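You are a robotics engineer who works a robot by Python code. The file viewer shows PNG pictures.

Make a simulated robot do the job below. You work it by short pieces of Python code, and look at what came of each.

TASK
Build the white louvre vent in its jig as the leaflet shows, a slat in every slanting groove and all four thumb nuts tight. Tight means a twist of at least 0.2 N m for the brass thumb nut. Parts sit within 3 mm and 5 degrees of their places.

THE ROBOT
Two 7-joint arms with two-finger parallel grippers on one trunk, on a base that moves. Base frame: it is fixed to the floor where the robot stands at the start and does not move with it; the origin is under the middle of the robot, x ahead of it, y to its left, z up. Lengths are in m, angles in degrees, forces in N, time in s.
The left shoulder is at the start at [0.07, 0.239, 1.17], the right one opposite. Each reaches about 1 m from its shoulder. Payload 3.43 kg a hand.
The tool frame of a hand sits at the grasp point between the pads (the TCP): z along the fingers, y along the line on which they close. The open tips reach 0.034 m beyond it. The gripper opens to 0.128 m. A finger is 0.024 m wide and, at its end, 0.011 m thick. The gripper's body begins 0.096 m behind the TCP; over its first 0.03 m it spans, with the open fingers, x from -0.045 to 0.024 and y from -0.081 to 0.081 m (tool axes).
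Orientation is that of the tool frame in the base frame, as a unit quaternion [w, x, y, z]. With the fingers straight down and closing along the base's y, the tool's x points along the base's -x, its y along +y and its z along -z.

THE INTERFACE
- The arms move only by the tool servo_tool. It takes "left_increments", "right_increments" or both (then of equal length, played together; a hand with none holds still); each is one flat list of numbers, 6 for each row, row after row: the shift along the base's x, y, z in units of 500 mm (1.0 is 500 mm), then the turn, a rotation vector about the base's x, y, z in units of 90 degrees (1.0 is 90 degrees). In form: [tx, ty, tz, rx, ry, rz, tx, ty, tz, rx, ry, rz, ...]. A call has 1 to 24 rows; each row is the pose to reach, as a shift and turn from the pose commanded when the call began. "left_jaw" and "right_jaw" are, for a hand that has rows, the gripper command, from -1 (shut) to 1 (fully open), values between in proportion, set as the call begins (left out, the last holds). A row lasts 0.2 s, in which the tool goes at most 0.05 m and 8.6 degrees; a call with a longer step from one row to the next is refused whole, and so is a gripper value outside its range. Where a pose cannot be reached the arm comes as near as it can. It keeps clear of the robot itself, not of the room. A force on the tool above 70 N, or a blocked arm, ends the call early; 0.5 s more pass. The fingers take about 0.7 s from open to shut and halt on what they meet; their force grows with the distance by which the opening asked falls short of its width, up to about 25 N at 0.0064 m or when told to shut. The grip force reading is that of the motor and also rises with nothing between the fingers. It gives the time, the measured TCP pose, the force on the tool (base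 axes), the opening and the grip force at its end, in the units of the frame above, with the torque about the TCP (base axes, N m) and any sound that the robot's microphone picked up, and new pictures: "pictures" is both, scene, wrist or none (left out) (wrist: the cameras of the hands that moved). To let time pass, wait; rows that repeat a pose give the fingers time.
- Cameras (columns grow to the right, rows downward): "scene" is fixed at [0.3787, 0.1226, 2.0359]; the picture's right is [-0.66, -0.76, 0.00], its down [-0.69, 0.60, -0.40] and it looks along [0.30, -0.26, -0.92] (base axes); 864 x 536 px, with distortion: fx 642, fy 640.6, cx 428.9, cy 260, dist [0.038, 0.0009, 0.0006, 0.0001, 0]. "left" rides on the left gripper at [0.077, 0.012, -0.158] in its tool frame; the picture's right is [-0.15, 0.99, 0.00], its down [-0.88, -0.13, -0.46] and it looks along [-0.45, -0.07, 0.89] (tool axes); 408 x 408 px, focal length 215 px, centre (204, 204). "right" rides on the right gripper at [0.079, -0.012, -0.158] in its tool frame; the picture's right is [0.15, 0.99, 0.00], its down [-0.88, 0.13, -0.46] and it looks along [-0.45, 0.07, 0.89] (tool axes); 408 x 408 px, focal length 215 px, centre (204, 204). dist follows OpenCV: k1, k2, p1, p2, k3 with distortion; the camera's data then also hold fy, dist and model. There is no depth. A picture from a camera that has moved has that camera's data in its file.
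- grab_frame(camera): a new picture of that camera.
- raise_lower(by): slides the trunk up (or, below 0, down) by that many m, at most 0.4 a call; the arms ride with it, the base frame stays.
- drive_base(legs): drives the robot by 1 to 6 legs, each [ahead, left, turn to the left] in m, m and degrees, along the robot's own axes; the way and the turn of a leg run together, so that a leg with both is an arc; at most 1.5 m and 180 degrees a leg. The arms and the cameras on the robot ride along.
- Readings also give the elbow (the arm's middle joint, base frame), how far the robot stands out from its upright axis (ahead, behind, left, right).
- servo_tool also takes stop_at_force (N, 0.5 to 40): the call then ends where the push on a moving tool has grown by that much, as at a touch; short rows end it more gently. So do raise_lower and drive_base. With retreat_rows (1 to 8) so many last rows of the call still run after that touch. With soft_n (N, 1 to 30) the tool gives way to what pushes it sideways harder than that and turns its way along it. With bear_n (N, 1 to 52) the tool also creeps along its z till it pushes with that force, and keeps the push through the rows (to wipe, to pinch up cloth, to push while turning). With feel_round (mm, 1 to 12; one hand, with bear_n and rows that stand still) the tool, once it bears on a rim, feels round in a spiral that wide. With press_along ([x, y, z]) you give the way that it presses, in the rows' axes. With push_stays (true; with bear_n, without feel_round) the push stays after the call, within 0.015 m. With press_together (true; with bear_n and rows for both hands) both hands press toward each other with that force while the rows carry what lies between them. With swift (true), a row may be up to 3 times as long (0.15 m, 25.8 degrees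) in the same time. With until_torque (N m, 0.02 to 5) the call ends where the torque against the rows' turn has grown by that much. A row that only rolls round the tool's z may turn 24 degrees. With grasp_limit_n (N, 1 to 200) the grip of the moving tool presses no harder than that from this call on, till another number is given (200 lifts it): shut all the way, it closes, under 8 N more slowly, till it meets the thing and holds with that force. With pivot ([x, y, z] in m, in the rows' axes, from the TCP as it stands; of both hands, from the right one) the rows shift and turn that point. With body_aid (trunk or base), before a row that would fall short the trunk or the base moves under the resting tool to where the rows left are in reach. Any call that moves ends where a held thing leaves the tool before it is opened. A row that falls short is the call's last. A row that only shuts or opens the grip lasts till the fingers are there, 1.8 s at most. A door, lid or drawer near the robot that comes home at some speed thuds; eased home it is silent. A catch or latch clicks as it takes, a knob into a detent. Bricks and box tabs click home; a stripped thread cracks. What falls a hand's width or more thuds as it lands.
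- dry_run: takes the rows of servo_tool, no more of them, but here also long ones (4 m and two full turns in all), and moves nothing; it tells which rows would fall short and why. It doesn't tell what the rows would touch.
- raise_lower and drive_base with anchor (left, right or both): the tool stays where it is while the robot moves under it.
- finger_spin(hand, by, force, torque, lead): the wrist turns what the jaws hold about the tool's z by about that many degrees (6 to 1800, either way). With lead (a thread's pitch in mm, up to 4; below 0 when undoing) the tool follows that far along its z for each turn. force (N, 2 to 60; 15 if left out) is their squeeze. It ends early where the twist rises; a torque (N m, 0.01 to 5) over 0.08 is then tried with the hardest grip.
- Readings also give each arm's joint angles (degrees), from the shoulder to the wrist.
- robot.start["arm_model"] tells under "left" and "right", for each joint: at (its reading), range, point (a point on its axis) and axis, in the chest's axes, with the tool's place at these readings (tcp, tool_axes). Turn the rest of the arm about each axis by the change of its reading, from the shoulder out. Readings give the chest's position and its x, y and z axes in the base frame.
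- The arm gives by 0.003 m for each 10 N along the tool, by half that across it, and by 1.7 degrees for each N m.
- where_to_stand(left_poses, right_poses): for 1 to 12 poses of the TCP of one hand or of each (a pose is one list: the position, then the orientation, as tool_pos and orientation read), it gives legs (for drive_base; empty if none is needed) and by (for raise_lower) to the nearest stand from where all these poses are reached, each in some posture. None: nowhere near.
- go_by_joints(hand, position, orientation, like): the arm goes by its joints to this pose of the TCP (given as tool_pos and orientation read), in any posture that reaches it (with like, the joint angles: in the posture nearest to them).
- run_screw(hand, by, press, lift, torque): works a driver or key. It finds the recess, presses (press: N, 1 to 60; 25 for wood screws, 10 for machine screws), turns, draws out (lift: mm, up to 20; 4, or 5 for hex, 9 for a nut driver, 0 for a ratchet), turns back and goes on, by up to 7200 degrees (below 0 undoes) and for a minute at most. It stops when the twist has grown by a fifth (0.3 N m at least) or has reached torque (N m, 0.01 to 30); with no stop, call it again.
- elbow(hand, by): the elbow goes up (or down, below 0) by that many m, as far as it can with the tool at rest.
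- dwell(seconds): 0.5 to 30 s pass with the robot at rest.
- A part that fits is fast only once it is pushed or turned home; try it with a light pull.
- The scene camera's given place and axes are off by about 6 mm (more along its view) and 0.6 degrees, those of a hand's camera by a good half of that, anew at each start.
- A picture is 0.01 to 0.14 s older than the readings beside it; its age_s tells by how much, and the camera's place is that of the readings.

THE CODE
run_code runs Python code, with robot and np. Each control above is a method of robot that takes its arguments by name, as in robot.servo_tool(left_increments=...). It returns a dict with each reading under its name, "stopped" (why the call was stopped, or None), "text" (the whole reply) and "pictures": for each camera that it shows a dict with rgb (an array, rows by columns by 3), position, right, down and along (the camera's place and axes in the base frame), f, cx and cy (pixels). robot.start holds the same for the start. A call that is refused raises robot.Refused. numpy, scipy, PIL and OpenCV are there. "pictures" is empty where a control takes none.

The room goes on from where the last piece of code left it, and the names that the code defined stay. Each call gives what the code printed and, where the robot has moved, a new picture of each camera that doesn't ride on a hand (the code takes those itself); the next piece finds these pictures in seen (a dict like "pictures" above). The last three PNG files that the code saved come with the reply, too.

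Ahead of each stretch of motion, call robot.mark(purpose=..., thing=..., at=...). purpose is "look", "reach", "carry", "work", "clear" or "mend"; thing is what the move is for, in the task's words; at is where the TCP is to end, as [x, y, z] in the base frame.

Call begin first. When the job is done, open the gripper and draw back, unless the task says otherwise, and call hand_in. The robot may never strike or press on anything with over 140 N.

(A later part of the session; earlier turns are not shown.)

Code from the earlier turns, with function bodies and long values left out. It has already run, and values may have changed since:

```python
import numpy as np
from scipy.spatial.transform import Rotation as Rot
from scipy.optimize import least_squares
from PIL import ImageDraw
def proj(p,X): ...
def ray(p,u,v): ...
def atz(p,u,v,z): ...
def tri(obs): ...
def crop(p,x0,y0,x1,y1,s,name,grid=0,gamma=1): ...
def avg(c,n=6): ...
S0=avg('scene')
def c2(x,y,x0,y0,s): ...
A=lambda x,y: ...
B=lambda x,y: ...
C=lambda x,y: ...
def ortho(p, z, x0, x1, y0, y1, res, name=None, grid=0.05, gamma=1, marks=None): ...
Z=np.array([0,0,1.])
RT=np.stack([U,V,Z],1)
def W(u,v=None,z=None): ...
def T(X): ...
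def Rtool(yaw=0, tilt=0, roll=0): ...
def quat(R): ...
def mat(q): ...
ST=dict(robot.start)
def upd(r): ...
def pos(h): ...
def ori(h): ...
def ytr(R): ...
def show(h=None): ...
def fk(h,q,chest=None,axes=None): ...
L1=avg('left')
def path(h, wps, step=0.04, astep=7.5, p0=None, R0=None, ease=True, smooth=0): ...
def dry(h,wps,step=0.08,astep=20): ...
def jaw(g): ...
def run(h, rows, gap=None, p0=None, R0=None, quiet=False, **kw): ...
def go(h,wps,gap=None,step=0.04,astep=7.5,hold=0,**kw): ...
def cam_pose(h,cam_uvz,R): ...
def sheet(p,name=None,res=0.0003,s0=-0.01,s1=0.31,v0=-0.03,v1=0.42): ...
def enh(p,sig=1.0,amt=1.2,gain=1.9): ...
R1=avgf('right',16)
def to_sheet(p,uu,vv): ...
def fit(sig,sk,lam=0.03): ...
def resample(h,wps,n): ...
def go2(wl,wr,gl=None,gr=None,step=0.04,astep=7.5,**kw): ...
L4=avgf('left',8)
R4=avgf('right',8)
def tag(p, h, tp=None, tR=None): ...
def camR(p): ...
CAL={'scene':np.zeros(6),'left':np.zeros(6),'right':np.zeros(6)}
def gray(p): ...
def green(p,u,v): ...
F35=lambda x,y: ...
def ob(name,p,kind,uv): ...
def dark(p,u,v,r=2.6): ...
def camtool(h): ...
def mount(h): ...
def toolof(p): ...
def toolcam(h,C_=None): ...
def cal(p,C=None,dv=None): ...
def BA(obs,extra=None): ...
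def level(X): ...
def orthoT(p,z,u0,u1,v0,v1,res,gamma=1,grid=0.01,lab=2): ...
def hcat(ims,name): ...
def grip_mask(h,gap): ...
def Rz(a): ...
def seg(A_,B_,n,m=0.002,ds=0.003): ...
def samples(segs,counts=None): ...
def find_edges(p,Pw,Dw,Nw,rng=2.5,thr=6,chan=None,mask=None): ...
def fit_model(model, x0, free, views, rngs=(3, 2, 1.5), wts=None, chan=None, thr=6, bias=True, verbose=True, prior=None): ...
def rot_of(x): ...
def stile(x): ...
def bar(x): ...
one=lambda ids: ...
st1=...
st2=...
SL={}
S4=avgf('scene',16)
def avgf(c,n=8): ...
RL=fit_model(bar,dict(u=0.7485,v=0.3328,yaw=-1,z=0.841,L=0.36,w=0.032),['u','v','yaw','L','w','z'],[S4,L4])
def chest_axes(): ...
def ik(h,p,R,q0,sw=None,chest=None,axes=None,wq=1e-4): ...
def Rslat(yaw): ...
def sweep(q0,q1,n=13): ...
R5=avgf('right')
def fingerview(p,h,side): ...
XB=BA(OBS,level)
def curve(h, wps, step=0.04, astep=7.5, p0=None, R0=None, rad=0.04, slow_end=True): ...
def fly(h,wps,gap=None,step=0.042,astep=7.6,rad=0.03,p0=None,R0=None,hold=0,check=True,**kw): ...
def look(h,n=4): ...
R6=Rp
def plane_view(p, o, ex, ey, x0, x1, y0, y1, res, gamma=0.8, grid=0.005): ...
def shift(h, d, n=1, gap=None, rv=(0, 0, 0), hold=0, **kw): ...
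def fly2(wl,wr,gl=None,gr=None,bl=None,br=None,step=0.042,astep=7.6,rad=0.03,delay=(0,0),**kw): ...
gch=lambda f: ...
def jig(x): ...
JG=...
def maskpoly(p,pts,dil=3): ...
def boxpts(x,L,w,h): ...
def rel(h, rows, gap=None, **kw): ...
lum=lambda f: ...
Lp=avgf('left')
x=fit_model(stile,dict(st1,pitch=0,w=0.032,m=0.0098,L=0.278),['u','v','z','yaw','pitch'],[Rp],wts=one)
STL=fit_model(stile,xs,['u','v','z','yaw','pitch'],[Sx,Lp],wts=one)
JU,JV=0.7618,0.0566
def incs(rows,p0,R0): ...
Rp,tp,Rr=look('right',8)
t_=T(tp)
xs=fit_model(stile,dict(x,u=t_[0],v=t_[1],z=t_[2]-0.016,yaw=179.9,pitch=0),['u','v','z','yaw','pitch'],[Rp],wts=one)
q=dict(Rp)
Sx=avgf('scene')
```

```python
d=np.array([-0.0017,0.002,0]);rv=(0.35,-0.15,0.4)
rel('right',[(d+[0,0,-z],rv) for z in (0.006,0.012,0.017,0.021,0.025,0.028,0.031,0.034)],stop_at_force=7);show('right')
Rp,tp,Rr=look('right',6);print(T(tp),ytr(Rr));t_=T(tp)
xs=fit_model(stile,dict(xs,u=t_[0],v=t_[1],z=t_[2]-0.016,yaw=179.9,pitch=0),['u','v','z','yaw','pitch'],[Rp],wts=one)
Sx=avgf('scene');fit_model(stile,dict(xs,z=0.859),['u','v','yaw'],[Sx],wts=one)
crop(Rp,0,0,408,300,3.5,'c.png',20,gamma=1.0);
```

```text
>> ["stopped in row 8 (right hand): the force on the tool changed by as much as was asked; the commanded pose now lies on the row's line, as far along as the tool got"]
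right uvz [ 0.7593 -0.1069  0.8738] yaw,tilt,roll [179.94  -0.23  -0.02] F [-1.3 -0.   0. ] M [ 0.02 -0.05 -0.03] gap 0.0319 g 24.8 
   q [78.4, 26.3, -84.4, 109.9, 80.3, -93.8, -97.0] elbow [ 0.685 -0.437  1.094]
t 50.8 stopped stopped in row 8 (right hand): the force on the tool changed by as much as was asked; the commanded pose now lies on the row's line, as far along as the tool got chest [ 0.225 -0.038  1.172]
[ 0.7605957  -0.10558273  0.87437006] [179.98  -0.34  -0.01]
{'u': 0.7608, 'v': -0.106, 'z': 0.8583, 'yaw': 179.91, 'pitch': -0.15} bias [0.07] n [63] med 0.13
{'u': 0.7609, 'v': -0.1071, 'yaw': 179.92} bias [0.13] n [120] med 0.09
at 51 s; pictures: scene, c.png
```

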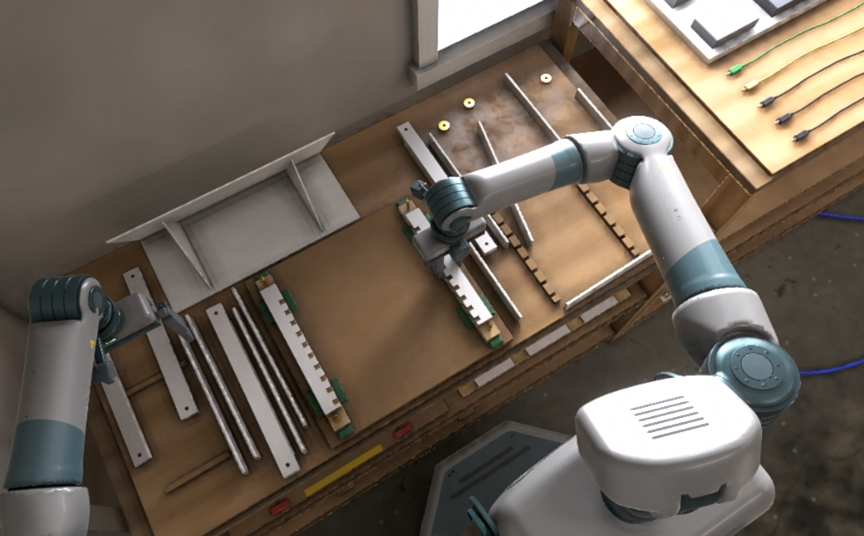

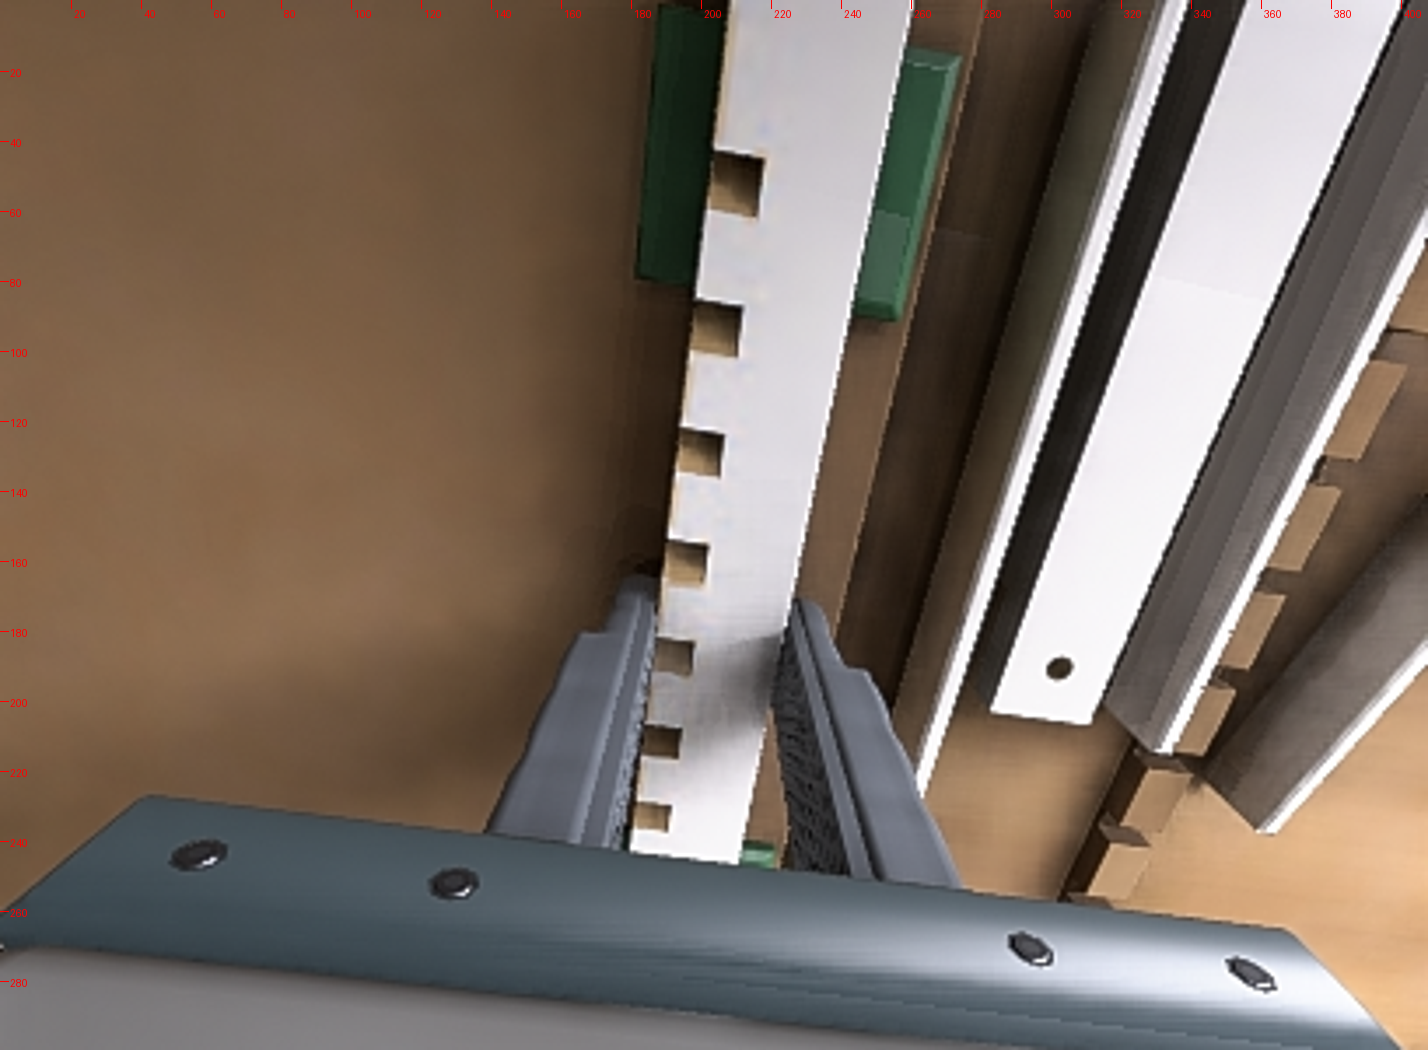

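```python
robot.mark(purpose='clear',thing='the right stile',at=list(W(JU,JV-0.164,0.94)))
shift('right',(0,0,0),gap=0.045)
OFF=0.035;ZG=0.841-0.014+0.034
def grasp_pose(x,flip=False,off=OFF):
    yaw=x['yaw']+(180 if flip else 0);R=Rtool(yaw)
    p=np.array([x['u'],x['v'],ZG])+off*T(R[:,0]);return p,R
pA,RA=grasp_pose(SL['A']);pG,RG=grasp_pose(SL['G'],True);print(pA,pG)
t_=T(pos('right'))
robot.mark(purpose='reach',thing='the first slat',at=list(W(pA)))
fly2([(pA+[0.01,0.02,0.075],RA),(pA+[0,0,0.026],RA)],[((t_[0],t_[1],0.945),None),(pG+[-0.01,0,0.085],RG),(pG+[0,0,0.05],RG)],gl=0.009);show()
Lp,tp,Rr=look('left',8);print(T(tp),ytr(Rr));Sx=avgf('scene',12)
STR=fit_model(stile,dict(xs,z=0.859,pitch=0),['u','v','yaw'],[Sx],wts=one)
crop(Lp,0,0,408,300,3.5,'c.png',20,gamma=0.9);
```

```text
[0.75307901 0.2792361  0.861     ] [ 0.90749153 -0.32951566  0.861     ]
left uvz [0.755  0.2793 0.8872] yaw,tilt,roll [ 0.52 -0.01  0.11] F [ 0.5 -0.  -0.4] M [-0.03 -0.02  0.  ] gap 0.0086 g 0.1 
   q [92.3, 57.5, -100.3, 115.9, -92.8, 81.9, -121.0] elbow [0.546 0.546 1.176]
right uvz [ 0.9101 -0.3288  0.9101] yaw,tilt,roll [167.55   0.23  -0.12] F [ 0.5 -0.  -1.3] M [ 0.02  0.01 -0.04] gap 0.0456 g 0.1 
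   q [81.9, 40.8, -79.6, 84.2, 83.0, -94.2, -124.9] elbow [ 0.638 -0.534  1.128]
t 54.7 stopped None chest [ 0.227 -0.04   1.172]
[0.7548765  0.28054985 0.88826339] [0.63 0.07 0.16]
{'u': 0.7609, 'v': -0.1071, 'yaw': 179.95} bias [0.14] n [143] med 0.07
at 55 s; pictures: scene, c.png
```

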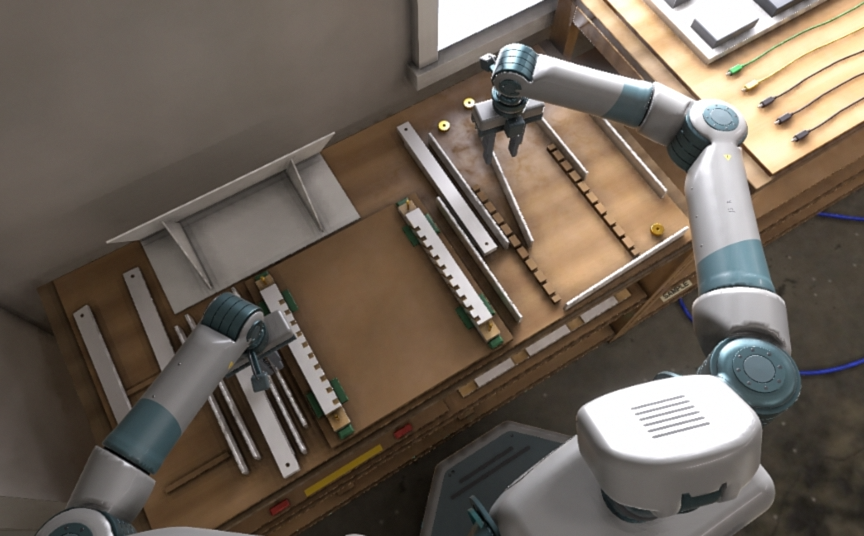

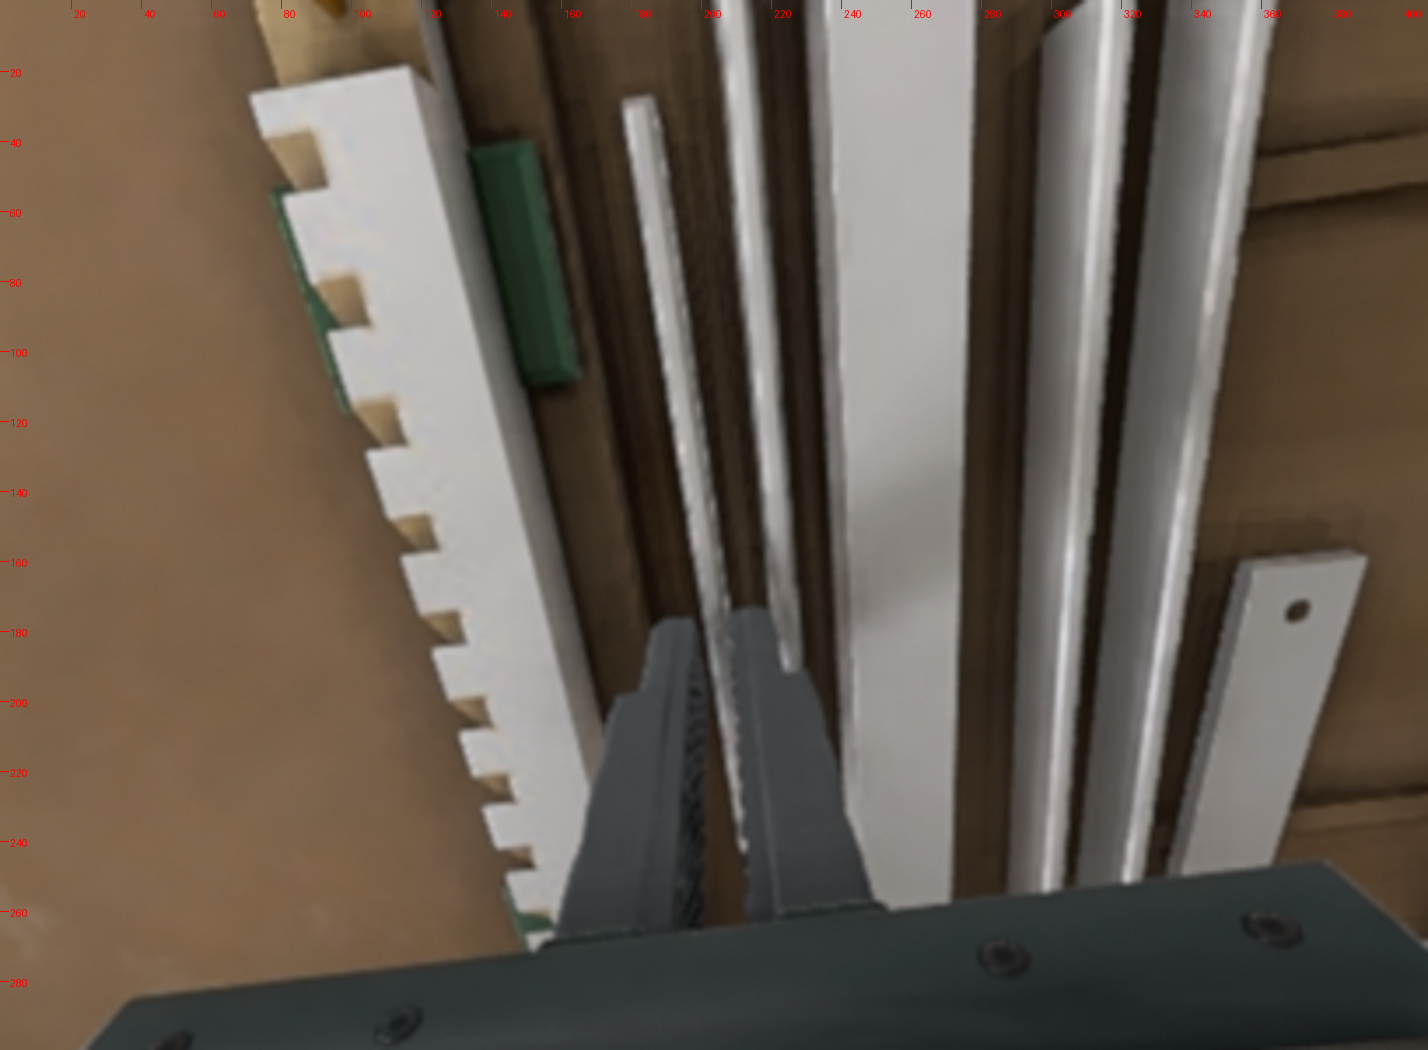

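```python
for s_ in (STL,STR): s_.update(w=0.032,m=0.0098,L=0.278,pitch=0,z=0.859)
def locate(p,items,rngs=(3,2,1.5),sp=0.0008,sr=0.0015,verbose=True):
    S_=[]
    for it in items:
        model,x=it[:2];sg,o,R=model(x);P_,D,N,_,ids=samples(sg);S_.append((W(o+P_@R.T),W(D@R.T),W(N@R.T),it[2] if len(it)>2 else None))
    p['dv']=np.zeros(6);b=0.
    for rng in rngs:
        E=[find_edges(p,Pw,Dw,Nw,rng,6,ch) for Pw,Dw,Nw,ch in S_]
        def f(a):
            q=cal(p,None,a[:6]);r=[(((e-proj(q,s[0]))*n).sum(1)-a[6])[ok]/0.25 for s,(e,n,ok,gm) in zip(S_,E)]
            return np.r_[np.concatenate(r),a[:3]/sp,a[3:6]/sr,a[6]/0.15]
        s=least_squares(f,np.r_[p['dv'],b],loss='soft_l1',f_scale=1.0,x_scale=[.001]*6+[.3]);p['dv']=s.x[:6].copy();b=s.x[6]
    if verbose: print('view shift mm',(T(p['dv'][:3])*1000).round(1),'deg',np.degrees(T(p['dv'][3:])).round(2),'bias %.2f'%b,'n',[int(e[2].sum()) for e in E],'med %.2f'%(np.median(np.abs(s.fun))*0.25))
    return toolof(p)
def toolof(p):
    t,Rm=mount(p['hand']);q=cal(p);c=toolcam(p['hand'])
    R=camR(q)@camR(c).T;return q['position']-R@c['position'],R
def overlay(p,lines,x0,y0,x1,y1,s,gamma=0.9):
    im=crop(p,x0,y0,x1,y1,s,'/tmp/o.png',0,gamma);d=ImageDraw.Draw(im,'RGBA');q=cal(p)
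    for pts,col in lines:
        uv=(proj(q,pts)-[x0,y0]+.5)*s;d.line([tuple(a) for a in uv],fill=col)
    return im
def finger_lines(p,gap):
    t,R=toolof(p);L=[]
    for s in(1,-1):
        y0,y1=s*gap/2,s*(gap/2+0.0098)
        L.append((t+np.array([[.012,y0,-0.05],[.012,y0,.034],[.012,y1,.034],[.012,y1,-0.01]])@R.T,(255,0,0,200)))
    return L
def model_lines(model,x,col=(0,255,0,200)):
    sg,o,R=model(x);return [(W(o+np.array([s[0],s[1]])@R.T),col) for s in sg]
tp,Rr=locate(Lp,[(stile,STL)]);print(T(tp),ytr(Rr))
for k in 'ABCD':
    print(k,SL[k]['u'].round(4),SL[k]['v'].round(4),end=' ');xk=fit_model(bar,dict(SL[k],w=0.006,L=0.315),['u','v','yaw'],[Lp],rngs=(2.5,1.5),prior={'u':(SL[k]['u'],0.003)})
    if k=='A':xa=xk
overlay(Lp,finger_lines(Lp,ST['left_finger_gap'])+model_lines(stile,STL)+model_lines(bar,xa),60,10,260,260,5).save('c.png')
```

```text
view shift mm [-1.4 -1.3  1.2] deg [-0.03  0.11 -0.  ] bias 0.12 n [79] med 0.07
[0.75323609 0.27919298 0.88936312] [ 0.63 -0.04  0.13]
A 0.7881 0.2795 {'u': 0.7875, 'v': 0.2805, 'yaw': 0.31} bias [1.07] n [45] med 0.09
B 0.7482 0.2992 {'u': 0.7482, 'v': 0.2997, 'yaw': -0.92} bias [0.51] n [51] med 0.29
C 0.7827 0.3793 {'u': 0.7827, 'v': 0.3806, 'yaw': 0.21} bias [0.24] n [87] med 0.09
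D 0.7709 0.4066 {'u': 0.7709, 'v': 0.4083, 'yaw': -0.31} bias [0.22] n [84] med 0.07
at 55 s; pictures: o.png, c.png
```

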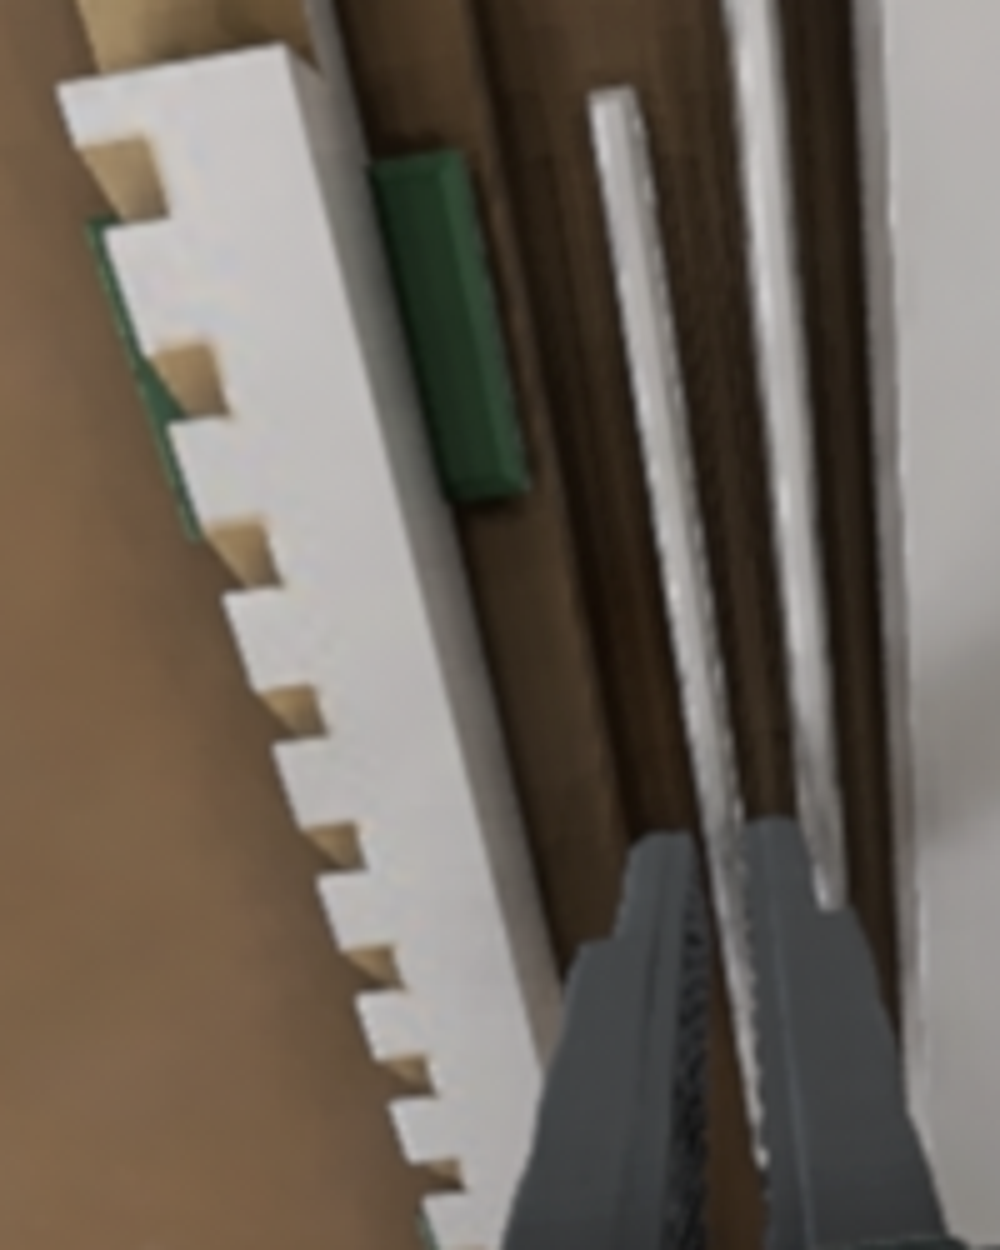

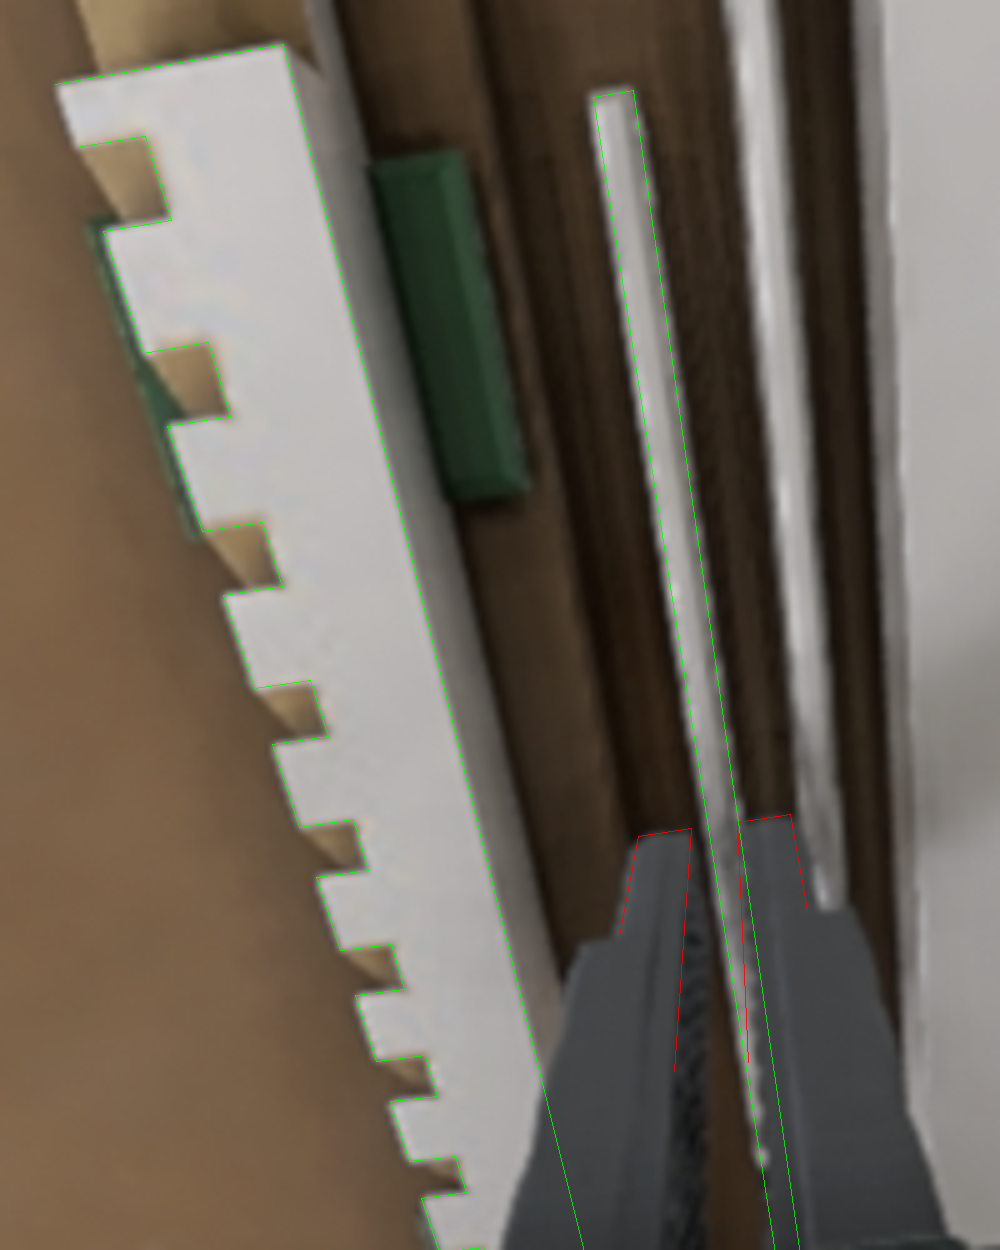

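```python
L7=Lp
for k in 'CD':
    fit_model(bar,dict(SL[k],w=0.006,L=0.315),['u','v','z','yaw','w','L'],[S0,L4,L7,Sx],rngs=(2.5,1.5),bias=False)
fit_model(bar,dict(RL,w=0.032),['u','v','z','yaw','w','L'],[S0,L4,L7,Sx],rngs=(2.5,1.5),bias=False)
print(T(atz(cal(L7),*dark(L7,*F35(1298,611),3.5),0.828)),T(XB['cov2_n']))
xd=fit_model(bar,dict(SL['D'],w=0.006,L=0.315),['v','yaw'],[L7],rngs=(2.5,1.5),bias=False)
plane_view(L7,np.array([xd['u'],xd['v']-0.003,0.841]),Rz(xd['yaw'])[:,0],Z,-0.17,0.0,-0.045,0.015,0.00012,0.6).save('a.png')
Rq=avgf('right',8);crop(Rq,0,0,408,300,3.5,'c.png',20,gamma=1.0);
```

```text
{'u': 0.7813, 'v': 0.3781, 'z': 0.8467, 'yaw': 0.29, 'w': 0.0062, 'L': 0.3111} bias [-0.  0.  0. -0.] n [126, 125, 84, 77] med 0.15
{'u': 0.7689, 'v': 0.4056, 'z': 0.8458, 'yaw': -0.17, 'w': 0.0062, 'L': 0.3144} bias [-0.  0.  0. -0.] n [125, 125, 84, 79] med 0.16
{'u': 0.7483, 'v': 0.3304, 'z': 0.845, 'yaw': -1.02, 'w': 0.0342, 'L': 0.357} bias [-0.  0. -0. -0.] n [117, 153, 71, 89] med 0.12
[0.77508318 0.45353557 0.828     ] [0.77433408 0.45182782 0.82803884]
{'v': 0.4083, 'yaw': -0.32} bias [0.] n [84] med 0.21
at 55 s; pictures: a.png, c.png
```

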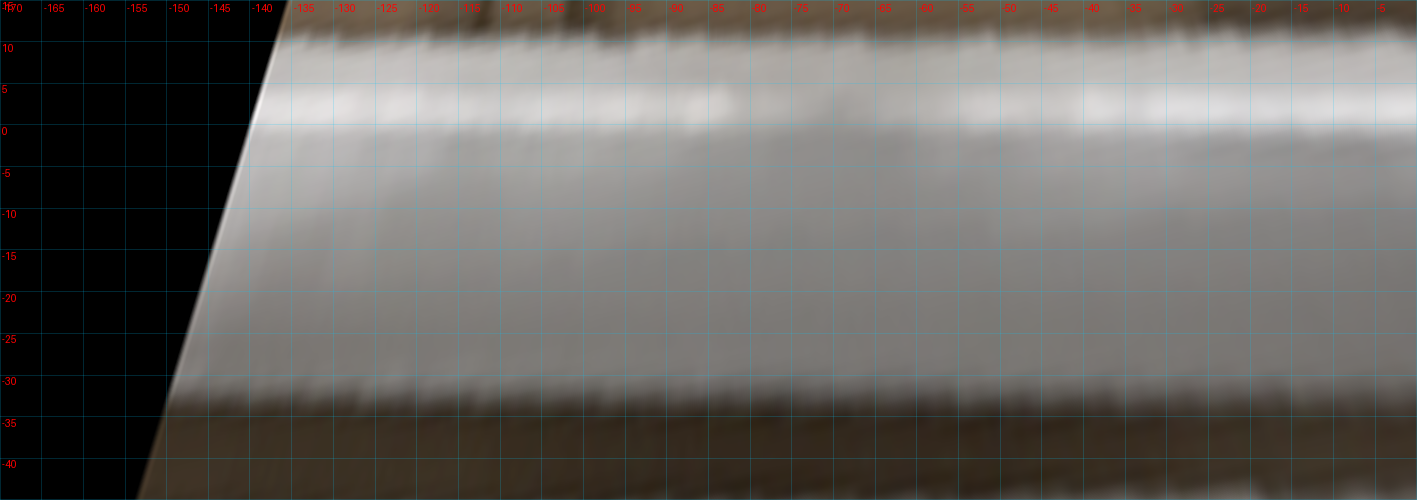

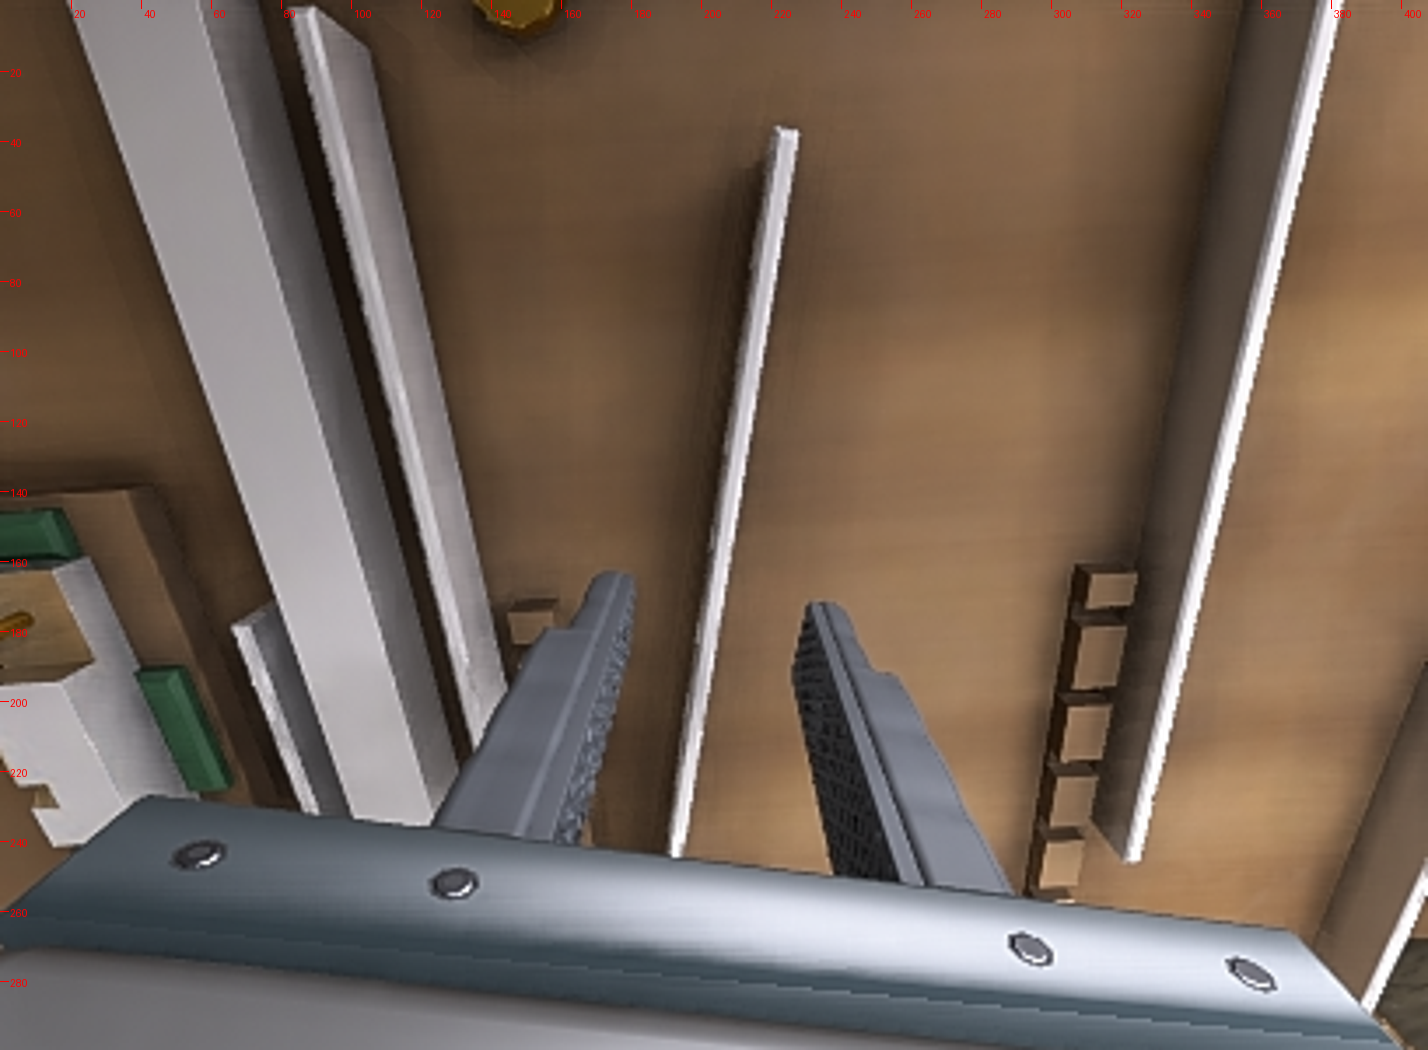

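```python
d=np.array([0.0,0.0003,0]);rv=(-0.1,0,-0.25)
rel('left',[(d+[0,0,-z],rv) for z in (0.007,0.013,0.018,0.023,0.027)],stop_at_force=4);show('left')
if not ST['stopped']:
    shift('left',(0,0,0),gap=0);show('left')
Lp,tp,Rr=look('left',8);print(T(tp),ytr(Rr))
tp,Rr=locate(Lp,[(stile,STL)]);print(T(tp),ytr(Rr))
crop(Lp,100,0,300,220,6,'c.png',10,gamma=0.9);
```

```text
left uvz [0.7528 0.2816 0.8597] yaw,tilt,roll [ 0.52 -0.01  0.11] F [-0.2 -0.2  0.5] M [ 0.04 -0.02 -0.01] gap 0.0086 g 0.0 
   q [89.5, 57.3, -101.1, 115.3, -95.5, 79.7, -121.0] elbow [0.549 0.547 1.162]
t 56.3 stopped None chest [ 0.227 -0.04   1.172]
left uvz [0.7538 0.2806 0.8602] yaw,tilt,roll [ 0.18 -0.11 -0.01] F [ 0.1 -0.3 -0.2] M [-0.01 -0.03 -0.04] gap 0.0051 g 25.4 
   q [89.4, 57.4, -101.1, 115.2, -95.5, 79.6, -121.6] elbow [0.549 0.545 1.163]
t 56.9 stopped None chest [ 0.227 -0.04   1.172]
[0.75417906 0.2794896  0.86002418] [0.19 0.1  0.04]
view shift mm [-1.4  1.7  1.7] deg [ 0.01  0.11 -0.03] bias 0.11 n [81] med 0.07
[0.75243901 0.28117959 0.86162104] [ 0.16 -0.01  0.05]
at 57 s; pictures: scene, c.png
```

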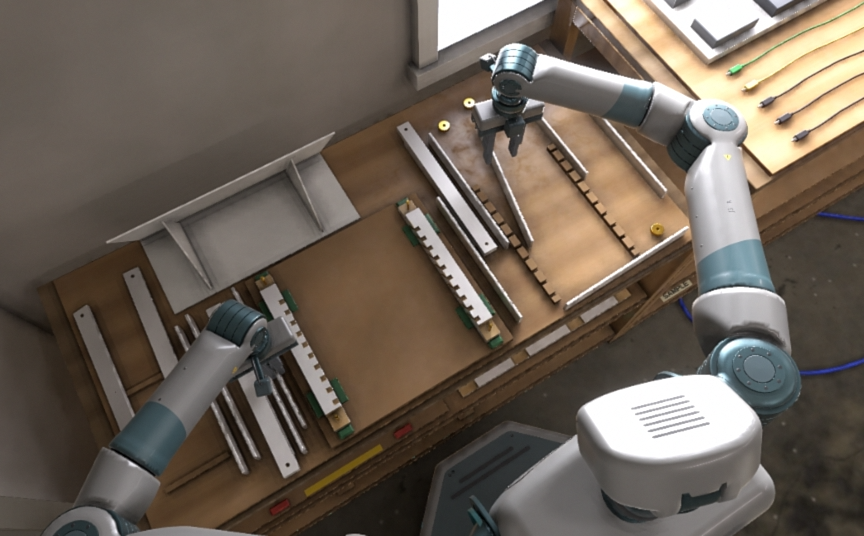

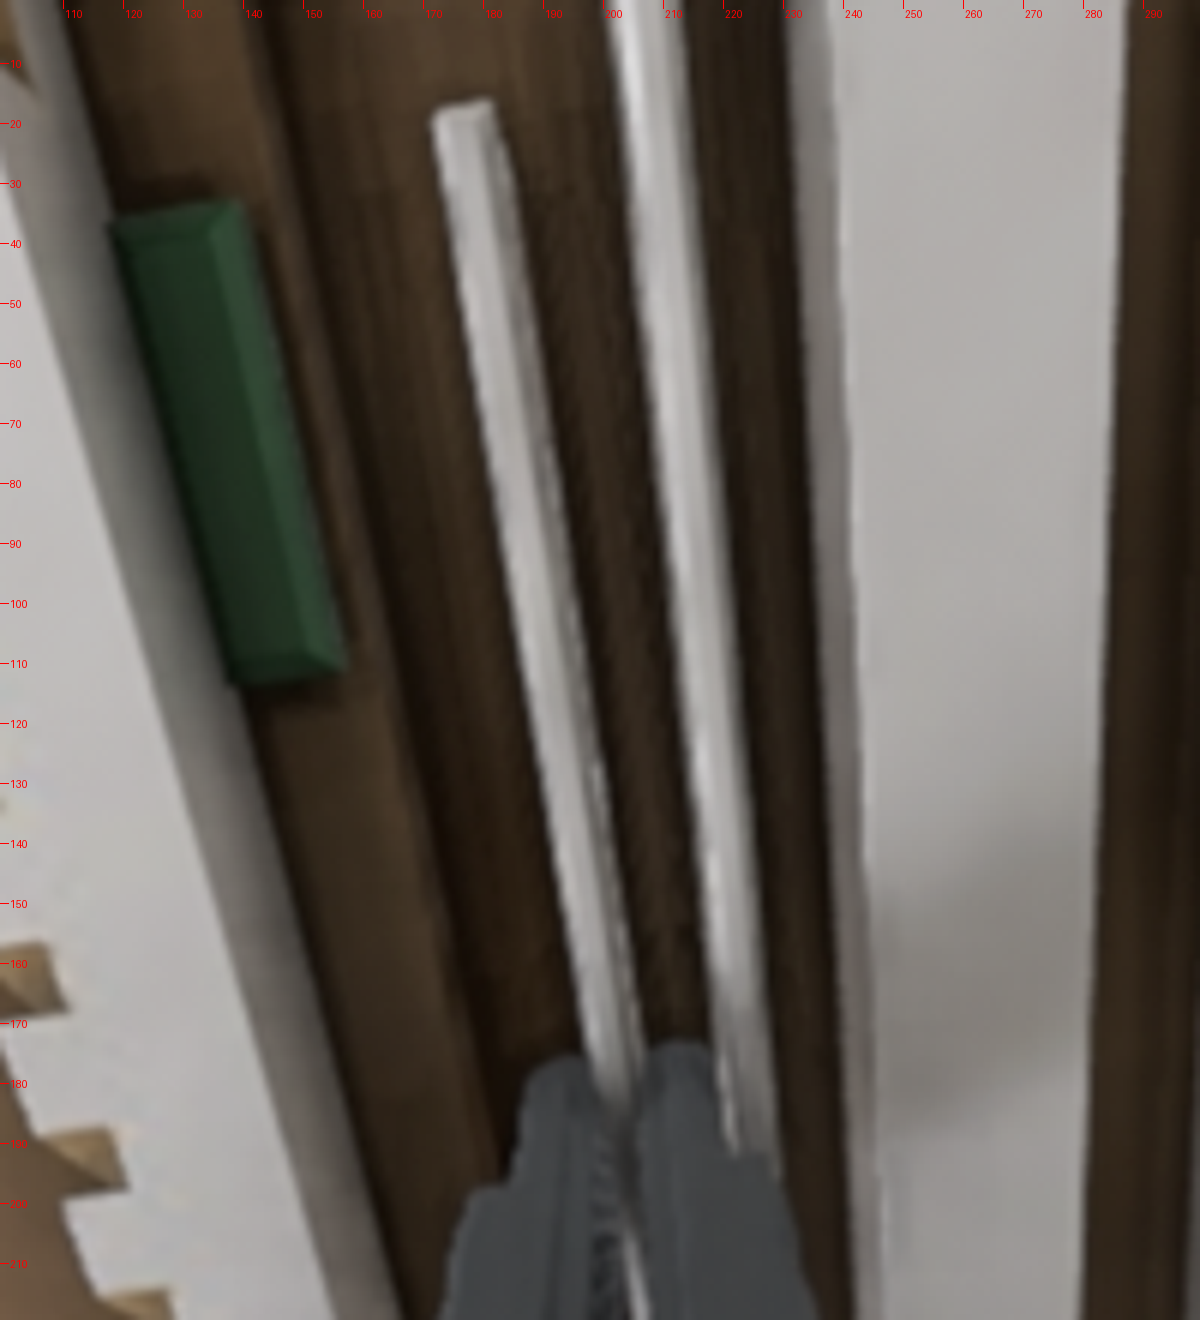

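```python
L8=Lp
for p_ in (R4,R5,R1,R6): locate(p_,[(stile,dict(st1,w=0.032,m=0.0096,L=0.278,z=0.8412)),(stile,dict(st2,w=0.032,m=0.0096,L=0.278,z=0.8412))])
locate(L1,[(stile,dict(st1,w=0.032,m=0.0096,L=0.278,z=0.8412)),(stile,dict(st2,w=0.032,m=0.0096,L=0.278,z=0.8412)),(jig,JG,gch)])
def silo(k,views,z=0.842):
    x=dict(SL[k],w=0.006,L=0.315,z=z);sg,o,R=bar(x);P_,D,N,_,ids=samples(sg);Pw,Dw,Nw=W(o+P_@R.T),W(D@R.T),W(N@R.T);out=[]
    for nm,p in views:
        q=cal(p);e,n,ok,gm=find_edges(p,Pw,Dw,Nw,2.5)
        for i in (0,2):
            m=ok&(ids==i)
            if m.sum()<15:continue
            dd=Pw[m]-q['position'];tn=np.median((dd*Nw[m]).sum(1)/-dd[:,2])
            if tn<0.03:continue
            X=np.array([atz(q,*a,z) for a in e[m]]);out.append((nm,i,round(float(tn),2),round(float(np.median(((X-Pw[m])*Nw[m]).sum(1))*1000),2)))
    print(k,out)
vw=[('S',S4),('R4',R4),('R5',R5),('R1',R1),('R6',R6),('L1',L1)]
for k in 'IHGF':silo(k,vw)
for k in 'CD':silo(k,[('S',S0),('L4',L4),('L7',L7),('L8',L8)])
```

```text
view shift mm [0.2 0.  0.5] deg [ 0.02 -0.08  0.09] bias 0.17 n [143, 100] med 0.14
view shift mm [-0.6 -0.3 -0.3] deg [-0.04  0.01  0.07] bias 0.21 n [107, 48] med 0.11
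view shift mm [ 0.2 -0.4  0.6] deg [-0.01 -0.06 -0.06] bias 0.24 n [90, 32] med 0.15
view shift mm [-0.1 -0.9 -0.4] deg [-0.14  0.05  0.03] bias -0.01 n [81, 102] med 0.12
view shift mm [-1.1 -0.3 -0.2] deg [ 0.05 -0.02 -0.09] bias 0.23 n [97, 66, 120] med 0.19
I [('S', 2, 0.65, 0.09), ('R4', 2, 0.34, -0.14), ('R5', 2, 0.22, -0.1), ('R1', 2, 0.23, -0.21), ('R6', 2, 0.33, -0.72), ('L1', 2, 1.09, 2.02)]
H [('S', 2, 0.56, -0.45), ('R5', 0, 0.08, 0.54), ('R1', 0, 0.04, 0.55), ('R6', 0, 0.24, 0.54), ('L1', 2, 0.84, 1.05)]
G [('S', 2, 0.32, -0.63), ('R4', 0, 0.51, 0.33), ('R5', 0, 0.61, 0.52), ('R1', 0, 0.54, 0.16), ('R6', 0, 0.92, 0.19), ('L1', 2, 0.41, 0.43)]
F [('S', 2, 0.36, -0.91), ('R4', 0, 0.68, 0.42), ('L1', 2, 0.33, 0.11)]
C [('S', 0, 0.16, -0.22), ('L4', 0, 0.29, 0.18), ('L7', 0, 0.46, 1.23), ('L8', 0, 0.51, 1.35)]
D [('S', 0, 0.19, -0.25), ('L4', 0, 0.36, 0.09), ('L7', 0, 0.6, 1.47), ('L8', 0, 0.68, 1.51)]
at 57 s; pictures: none, as the robot has not moved
```

```python
ZS=0.8577;ZT=0.8092;ZSL=0.842;LS=0.3148
Sx=avgf('scene',16)
STL=fit_model(stile,dict(STL,z=ZS),['u','v','yaw'],[Sx],wts=one);STR=fit_model(stile,dict(STR,z=ZS),['u','v','yaw'],[Sx],wts=one)
def Rlev(yaw,lean): return RT@Rz(yaw)@Rot.from_euler('x',-lean,degrees=True).as_matrix()@np.diag([-1.,1,-1])
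SH=np.array([1,0,-1])/np.sqrt(2);NH=np.array([1,0,1])/np.sqrt(2)
def mouth(st,i):
    # centre of the mouth's back wall; i=0 is the farthest
    c=st['e']*(st['n0']+(i-4.5)*st['pit']);return np.array([st['u'],st['v'],st['z']])+Rz(st['yaw'])@[c,st['s']*(0.016-0.010),0]
def slot(i):
    a,b=mouth(STR,i),mouth(STL,i);return a,b,90+np.degrees(np.arctan2(-(b-a)[0],(b-a)[1]))
for i in(0,9):print(slot(i),np.linalg.norm(slot(i)[0]-slot(i)[1]))
def slat_end(p,ztop,x_guess):
    # tool x of the slat's visible end, and tool y of its silhouette edge, for a top edge at tool z = ztop
    q=dict(p);c=toolcam(p['hand']);q.update({k:c[k] for k in('position','right','down','along')});q['dv']=None
    keep=CAL[p['hand']].copy();CAL[p['hand']]=np.zeros(6)
    try:
        ys=np.array([-0.0015,-0.0005,0.0005,0.0015])
        for rng in(6,2):
            Pw=np.stack([np.full(4,x_guess),ys,np.full(4,ztop)],1)
            e,n,ok,gm=find_edges(q,Pw,np.tile([0,1.,0],(4,1)),np.tile([1.,0,0],(4,1)),rng,4,mask=np.zeros((408,408),bool))
            x_guess=np.median([atz(q,*a,ztop)[0] for a in e])
        sg=-1 if p['hand']=='left' else 1;xs_=np.linspace(0.03,x_guess-0.005,20)
        Pw=np.stack([xs_,np.full(20,sg*0.003),np.full(20,ztop)],1)
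        e,n,ok,gm=find_edges(q,Pw,np.tile([1.,0,0],(20,1)),np.tile([0,sg*1.,0],(20,1)),2.5,4,mask=np.zeros((408,408),bool))
        X=np.array([atz(q,*a,ztop) for a in e]);k=np.polyfit(X[:,0],X[:,1]-sg*0.003,1)
    finally: CAL[p['hand']]=keep
    return x_guess,k[1],np.degrees(k[0])
def inhand(p,t,R):
    # the slat stands on the bench in this picture
    t_=T(t);Rb=RT.T@R;xa=0.1225
    ztop=(ZSL-t_[2]-xa*Rb[2,0])/Rb[2,2];xa,y0,yaw=slat_end(p,ztop,xa)
    zl=lambda x:(ZT-t_[2]-x*Rb[2,0])/Rb[2,2]
    H_=dict(xa=xa,ztop=ztop,A=np.array([xa,0,zl(xa)]),B=np.array([xa-LS,0,zl(xa-LS)]))
    print('end x %.4f y0 %.4f yaw %.2f top z %.4f lead z %.4f %.4f'%(xa,y0,yaw,ztop,H_['A'][2],H_['B'][2]));return H_
tp,Rr=locate(L8,[(stile,STL)]);print(T(tp),ytr(Rr));HS=inhand(L8,tp,Rr)
def slat_pose(H_,i,s,n=0,dv=0,tip=0):
    # tool pose (bench frame position, base frame rotation) with the leading edge s along the groove from the mouth's middle
    a,b,yaw=slot(i);R=Rlev(yaw,45);Rb=RT.T@R
    ang=np.arctan2(H_['A'][2]-H_['B'][2]-tip,LS);Rb=Rb@Rot.from_euler('y',ang).as_matrix()
    mid=(a+b)/2+s*SH+n*NH+[0,dv,0]
    return mid-Rb@((H_['A']+H_['B'])/2),RT@Rb
def carry_wps(h,H_,i,s=-0.013):
    t_=T(pos(h));y0=ytr(ori(h))[0]%360;y0=y0-360 if y0>270 else y0
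    p,R=slat_pose(H_,i,s);top=np.array([t_[0],t_[1],0.95]);end=p+[-0.02,0,0.05];w=[(top,None)]
    for k in(0.25,0.5,0.75):w.append((top+(end-top)*k+[0,0,0.03*np.sin(np.pi*k)],Rlev(y0+(90-y0)*k,45*k)))
    return w+[(end,R),(p,R)]
w=carry_wps('left',HS,0);print(w[-1][0],ytr(w[-1][1]))
robot.mark(purpose='carry',thing='slat 1 into the farthest groove',at=list(W(slat_pose(HS,0,0.039)[0])))
fly('left',w,rad=0.025);show('left')
Lp,tp,Rr=look('left',8);print(T(tp),ytr(Rr));crop(Lp,0,0,408,300,3.5,'c.png',20,gamma=1.0);
```

```text
{'u': 0.7622, 'v': 0.2211, 'yaw': -0.15} bias [0.25] n [128] med 0.09
{'u': 0.7614, 'v': -0.1075, 'yaw': 179.95} bias [0.16] n [143] med 0.07
(array([ 0.85896566, -0.10154688,  0.8577    ]), array([0.8601914 , 0.21484305, 0.8577    ]), np.float64(89.77803052116171)) 0.3163923052745932
(array([ 0.63439915, -0.1013403 ,  0.8577    ]), array([0.63514017, 0.21542805, 0.8577    ]), np.float64(89.86596656674777)) 0.3167692189427237
view shift mm [-1.1  1.7  0.5] deg [ 0.02  0.09 -0.03] bias 0.12 n [81] med 0.07
[0.75282079 0.2812323  0.86035295] [0.16 0.01 0.05]
end x 0.1223 y0 -0.0004 yaw 0.32 top z 0.0183 lead z 0.0511 0.0512
[0.81407993 0.02171858 0.903063  ] [89.69 45.   -0.21]
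  >> ["left joints allow a turn about the tool's z of: [230.0, -190.0]"]
left uvz [0.8137 0.0226 0.9021] yaw,tilt,roll [89.98 44.79  0.04] F [ 0.5 -0.2 -0.4] M [-0.05  0.02  0.  ] gap 0.0051 g 25.0 
   q [81.7, 25.3, -99.0, 127.1, -147.5, 95.2, 13.0] elbow [0.689 0.356 1.112]
t 61.8 stopped None chest [ 0.226 -0.041  1.175]
[0.81427294 0.02175652 0.90331808] [90.21 44.8   0.15]
at 62 s; pictures: scene, c.png
```

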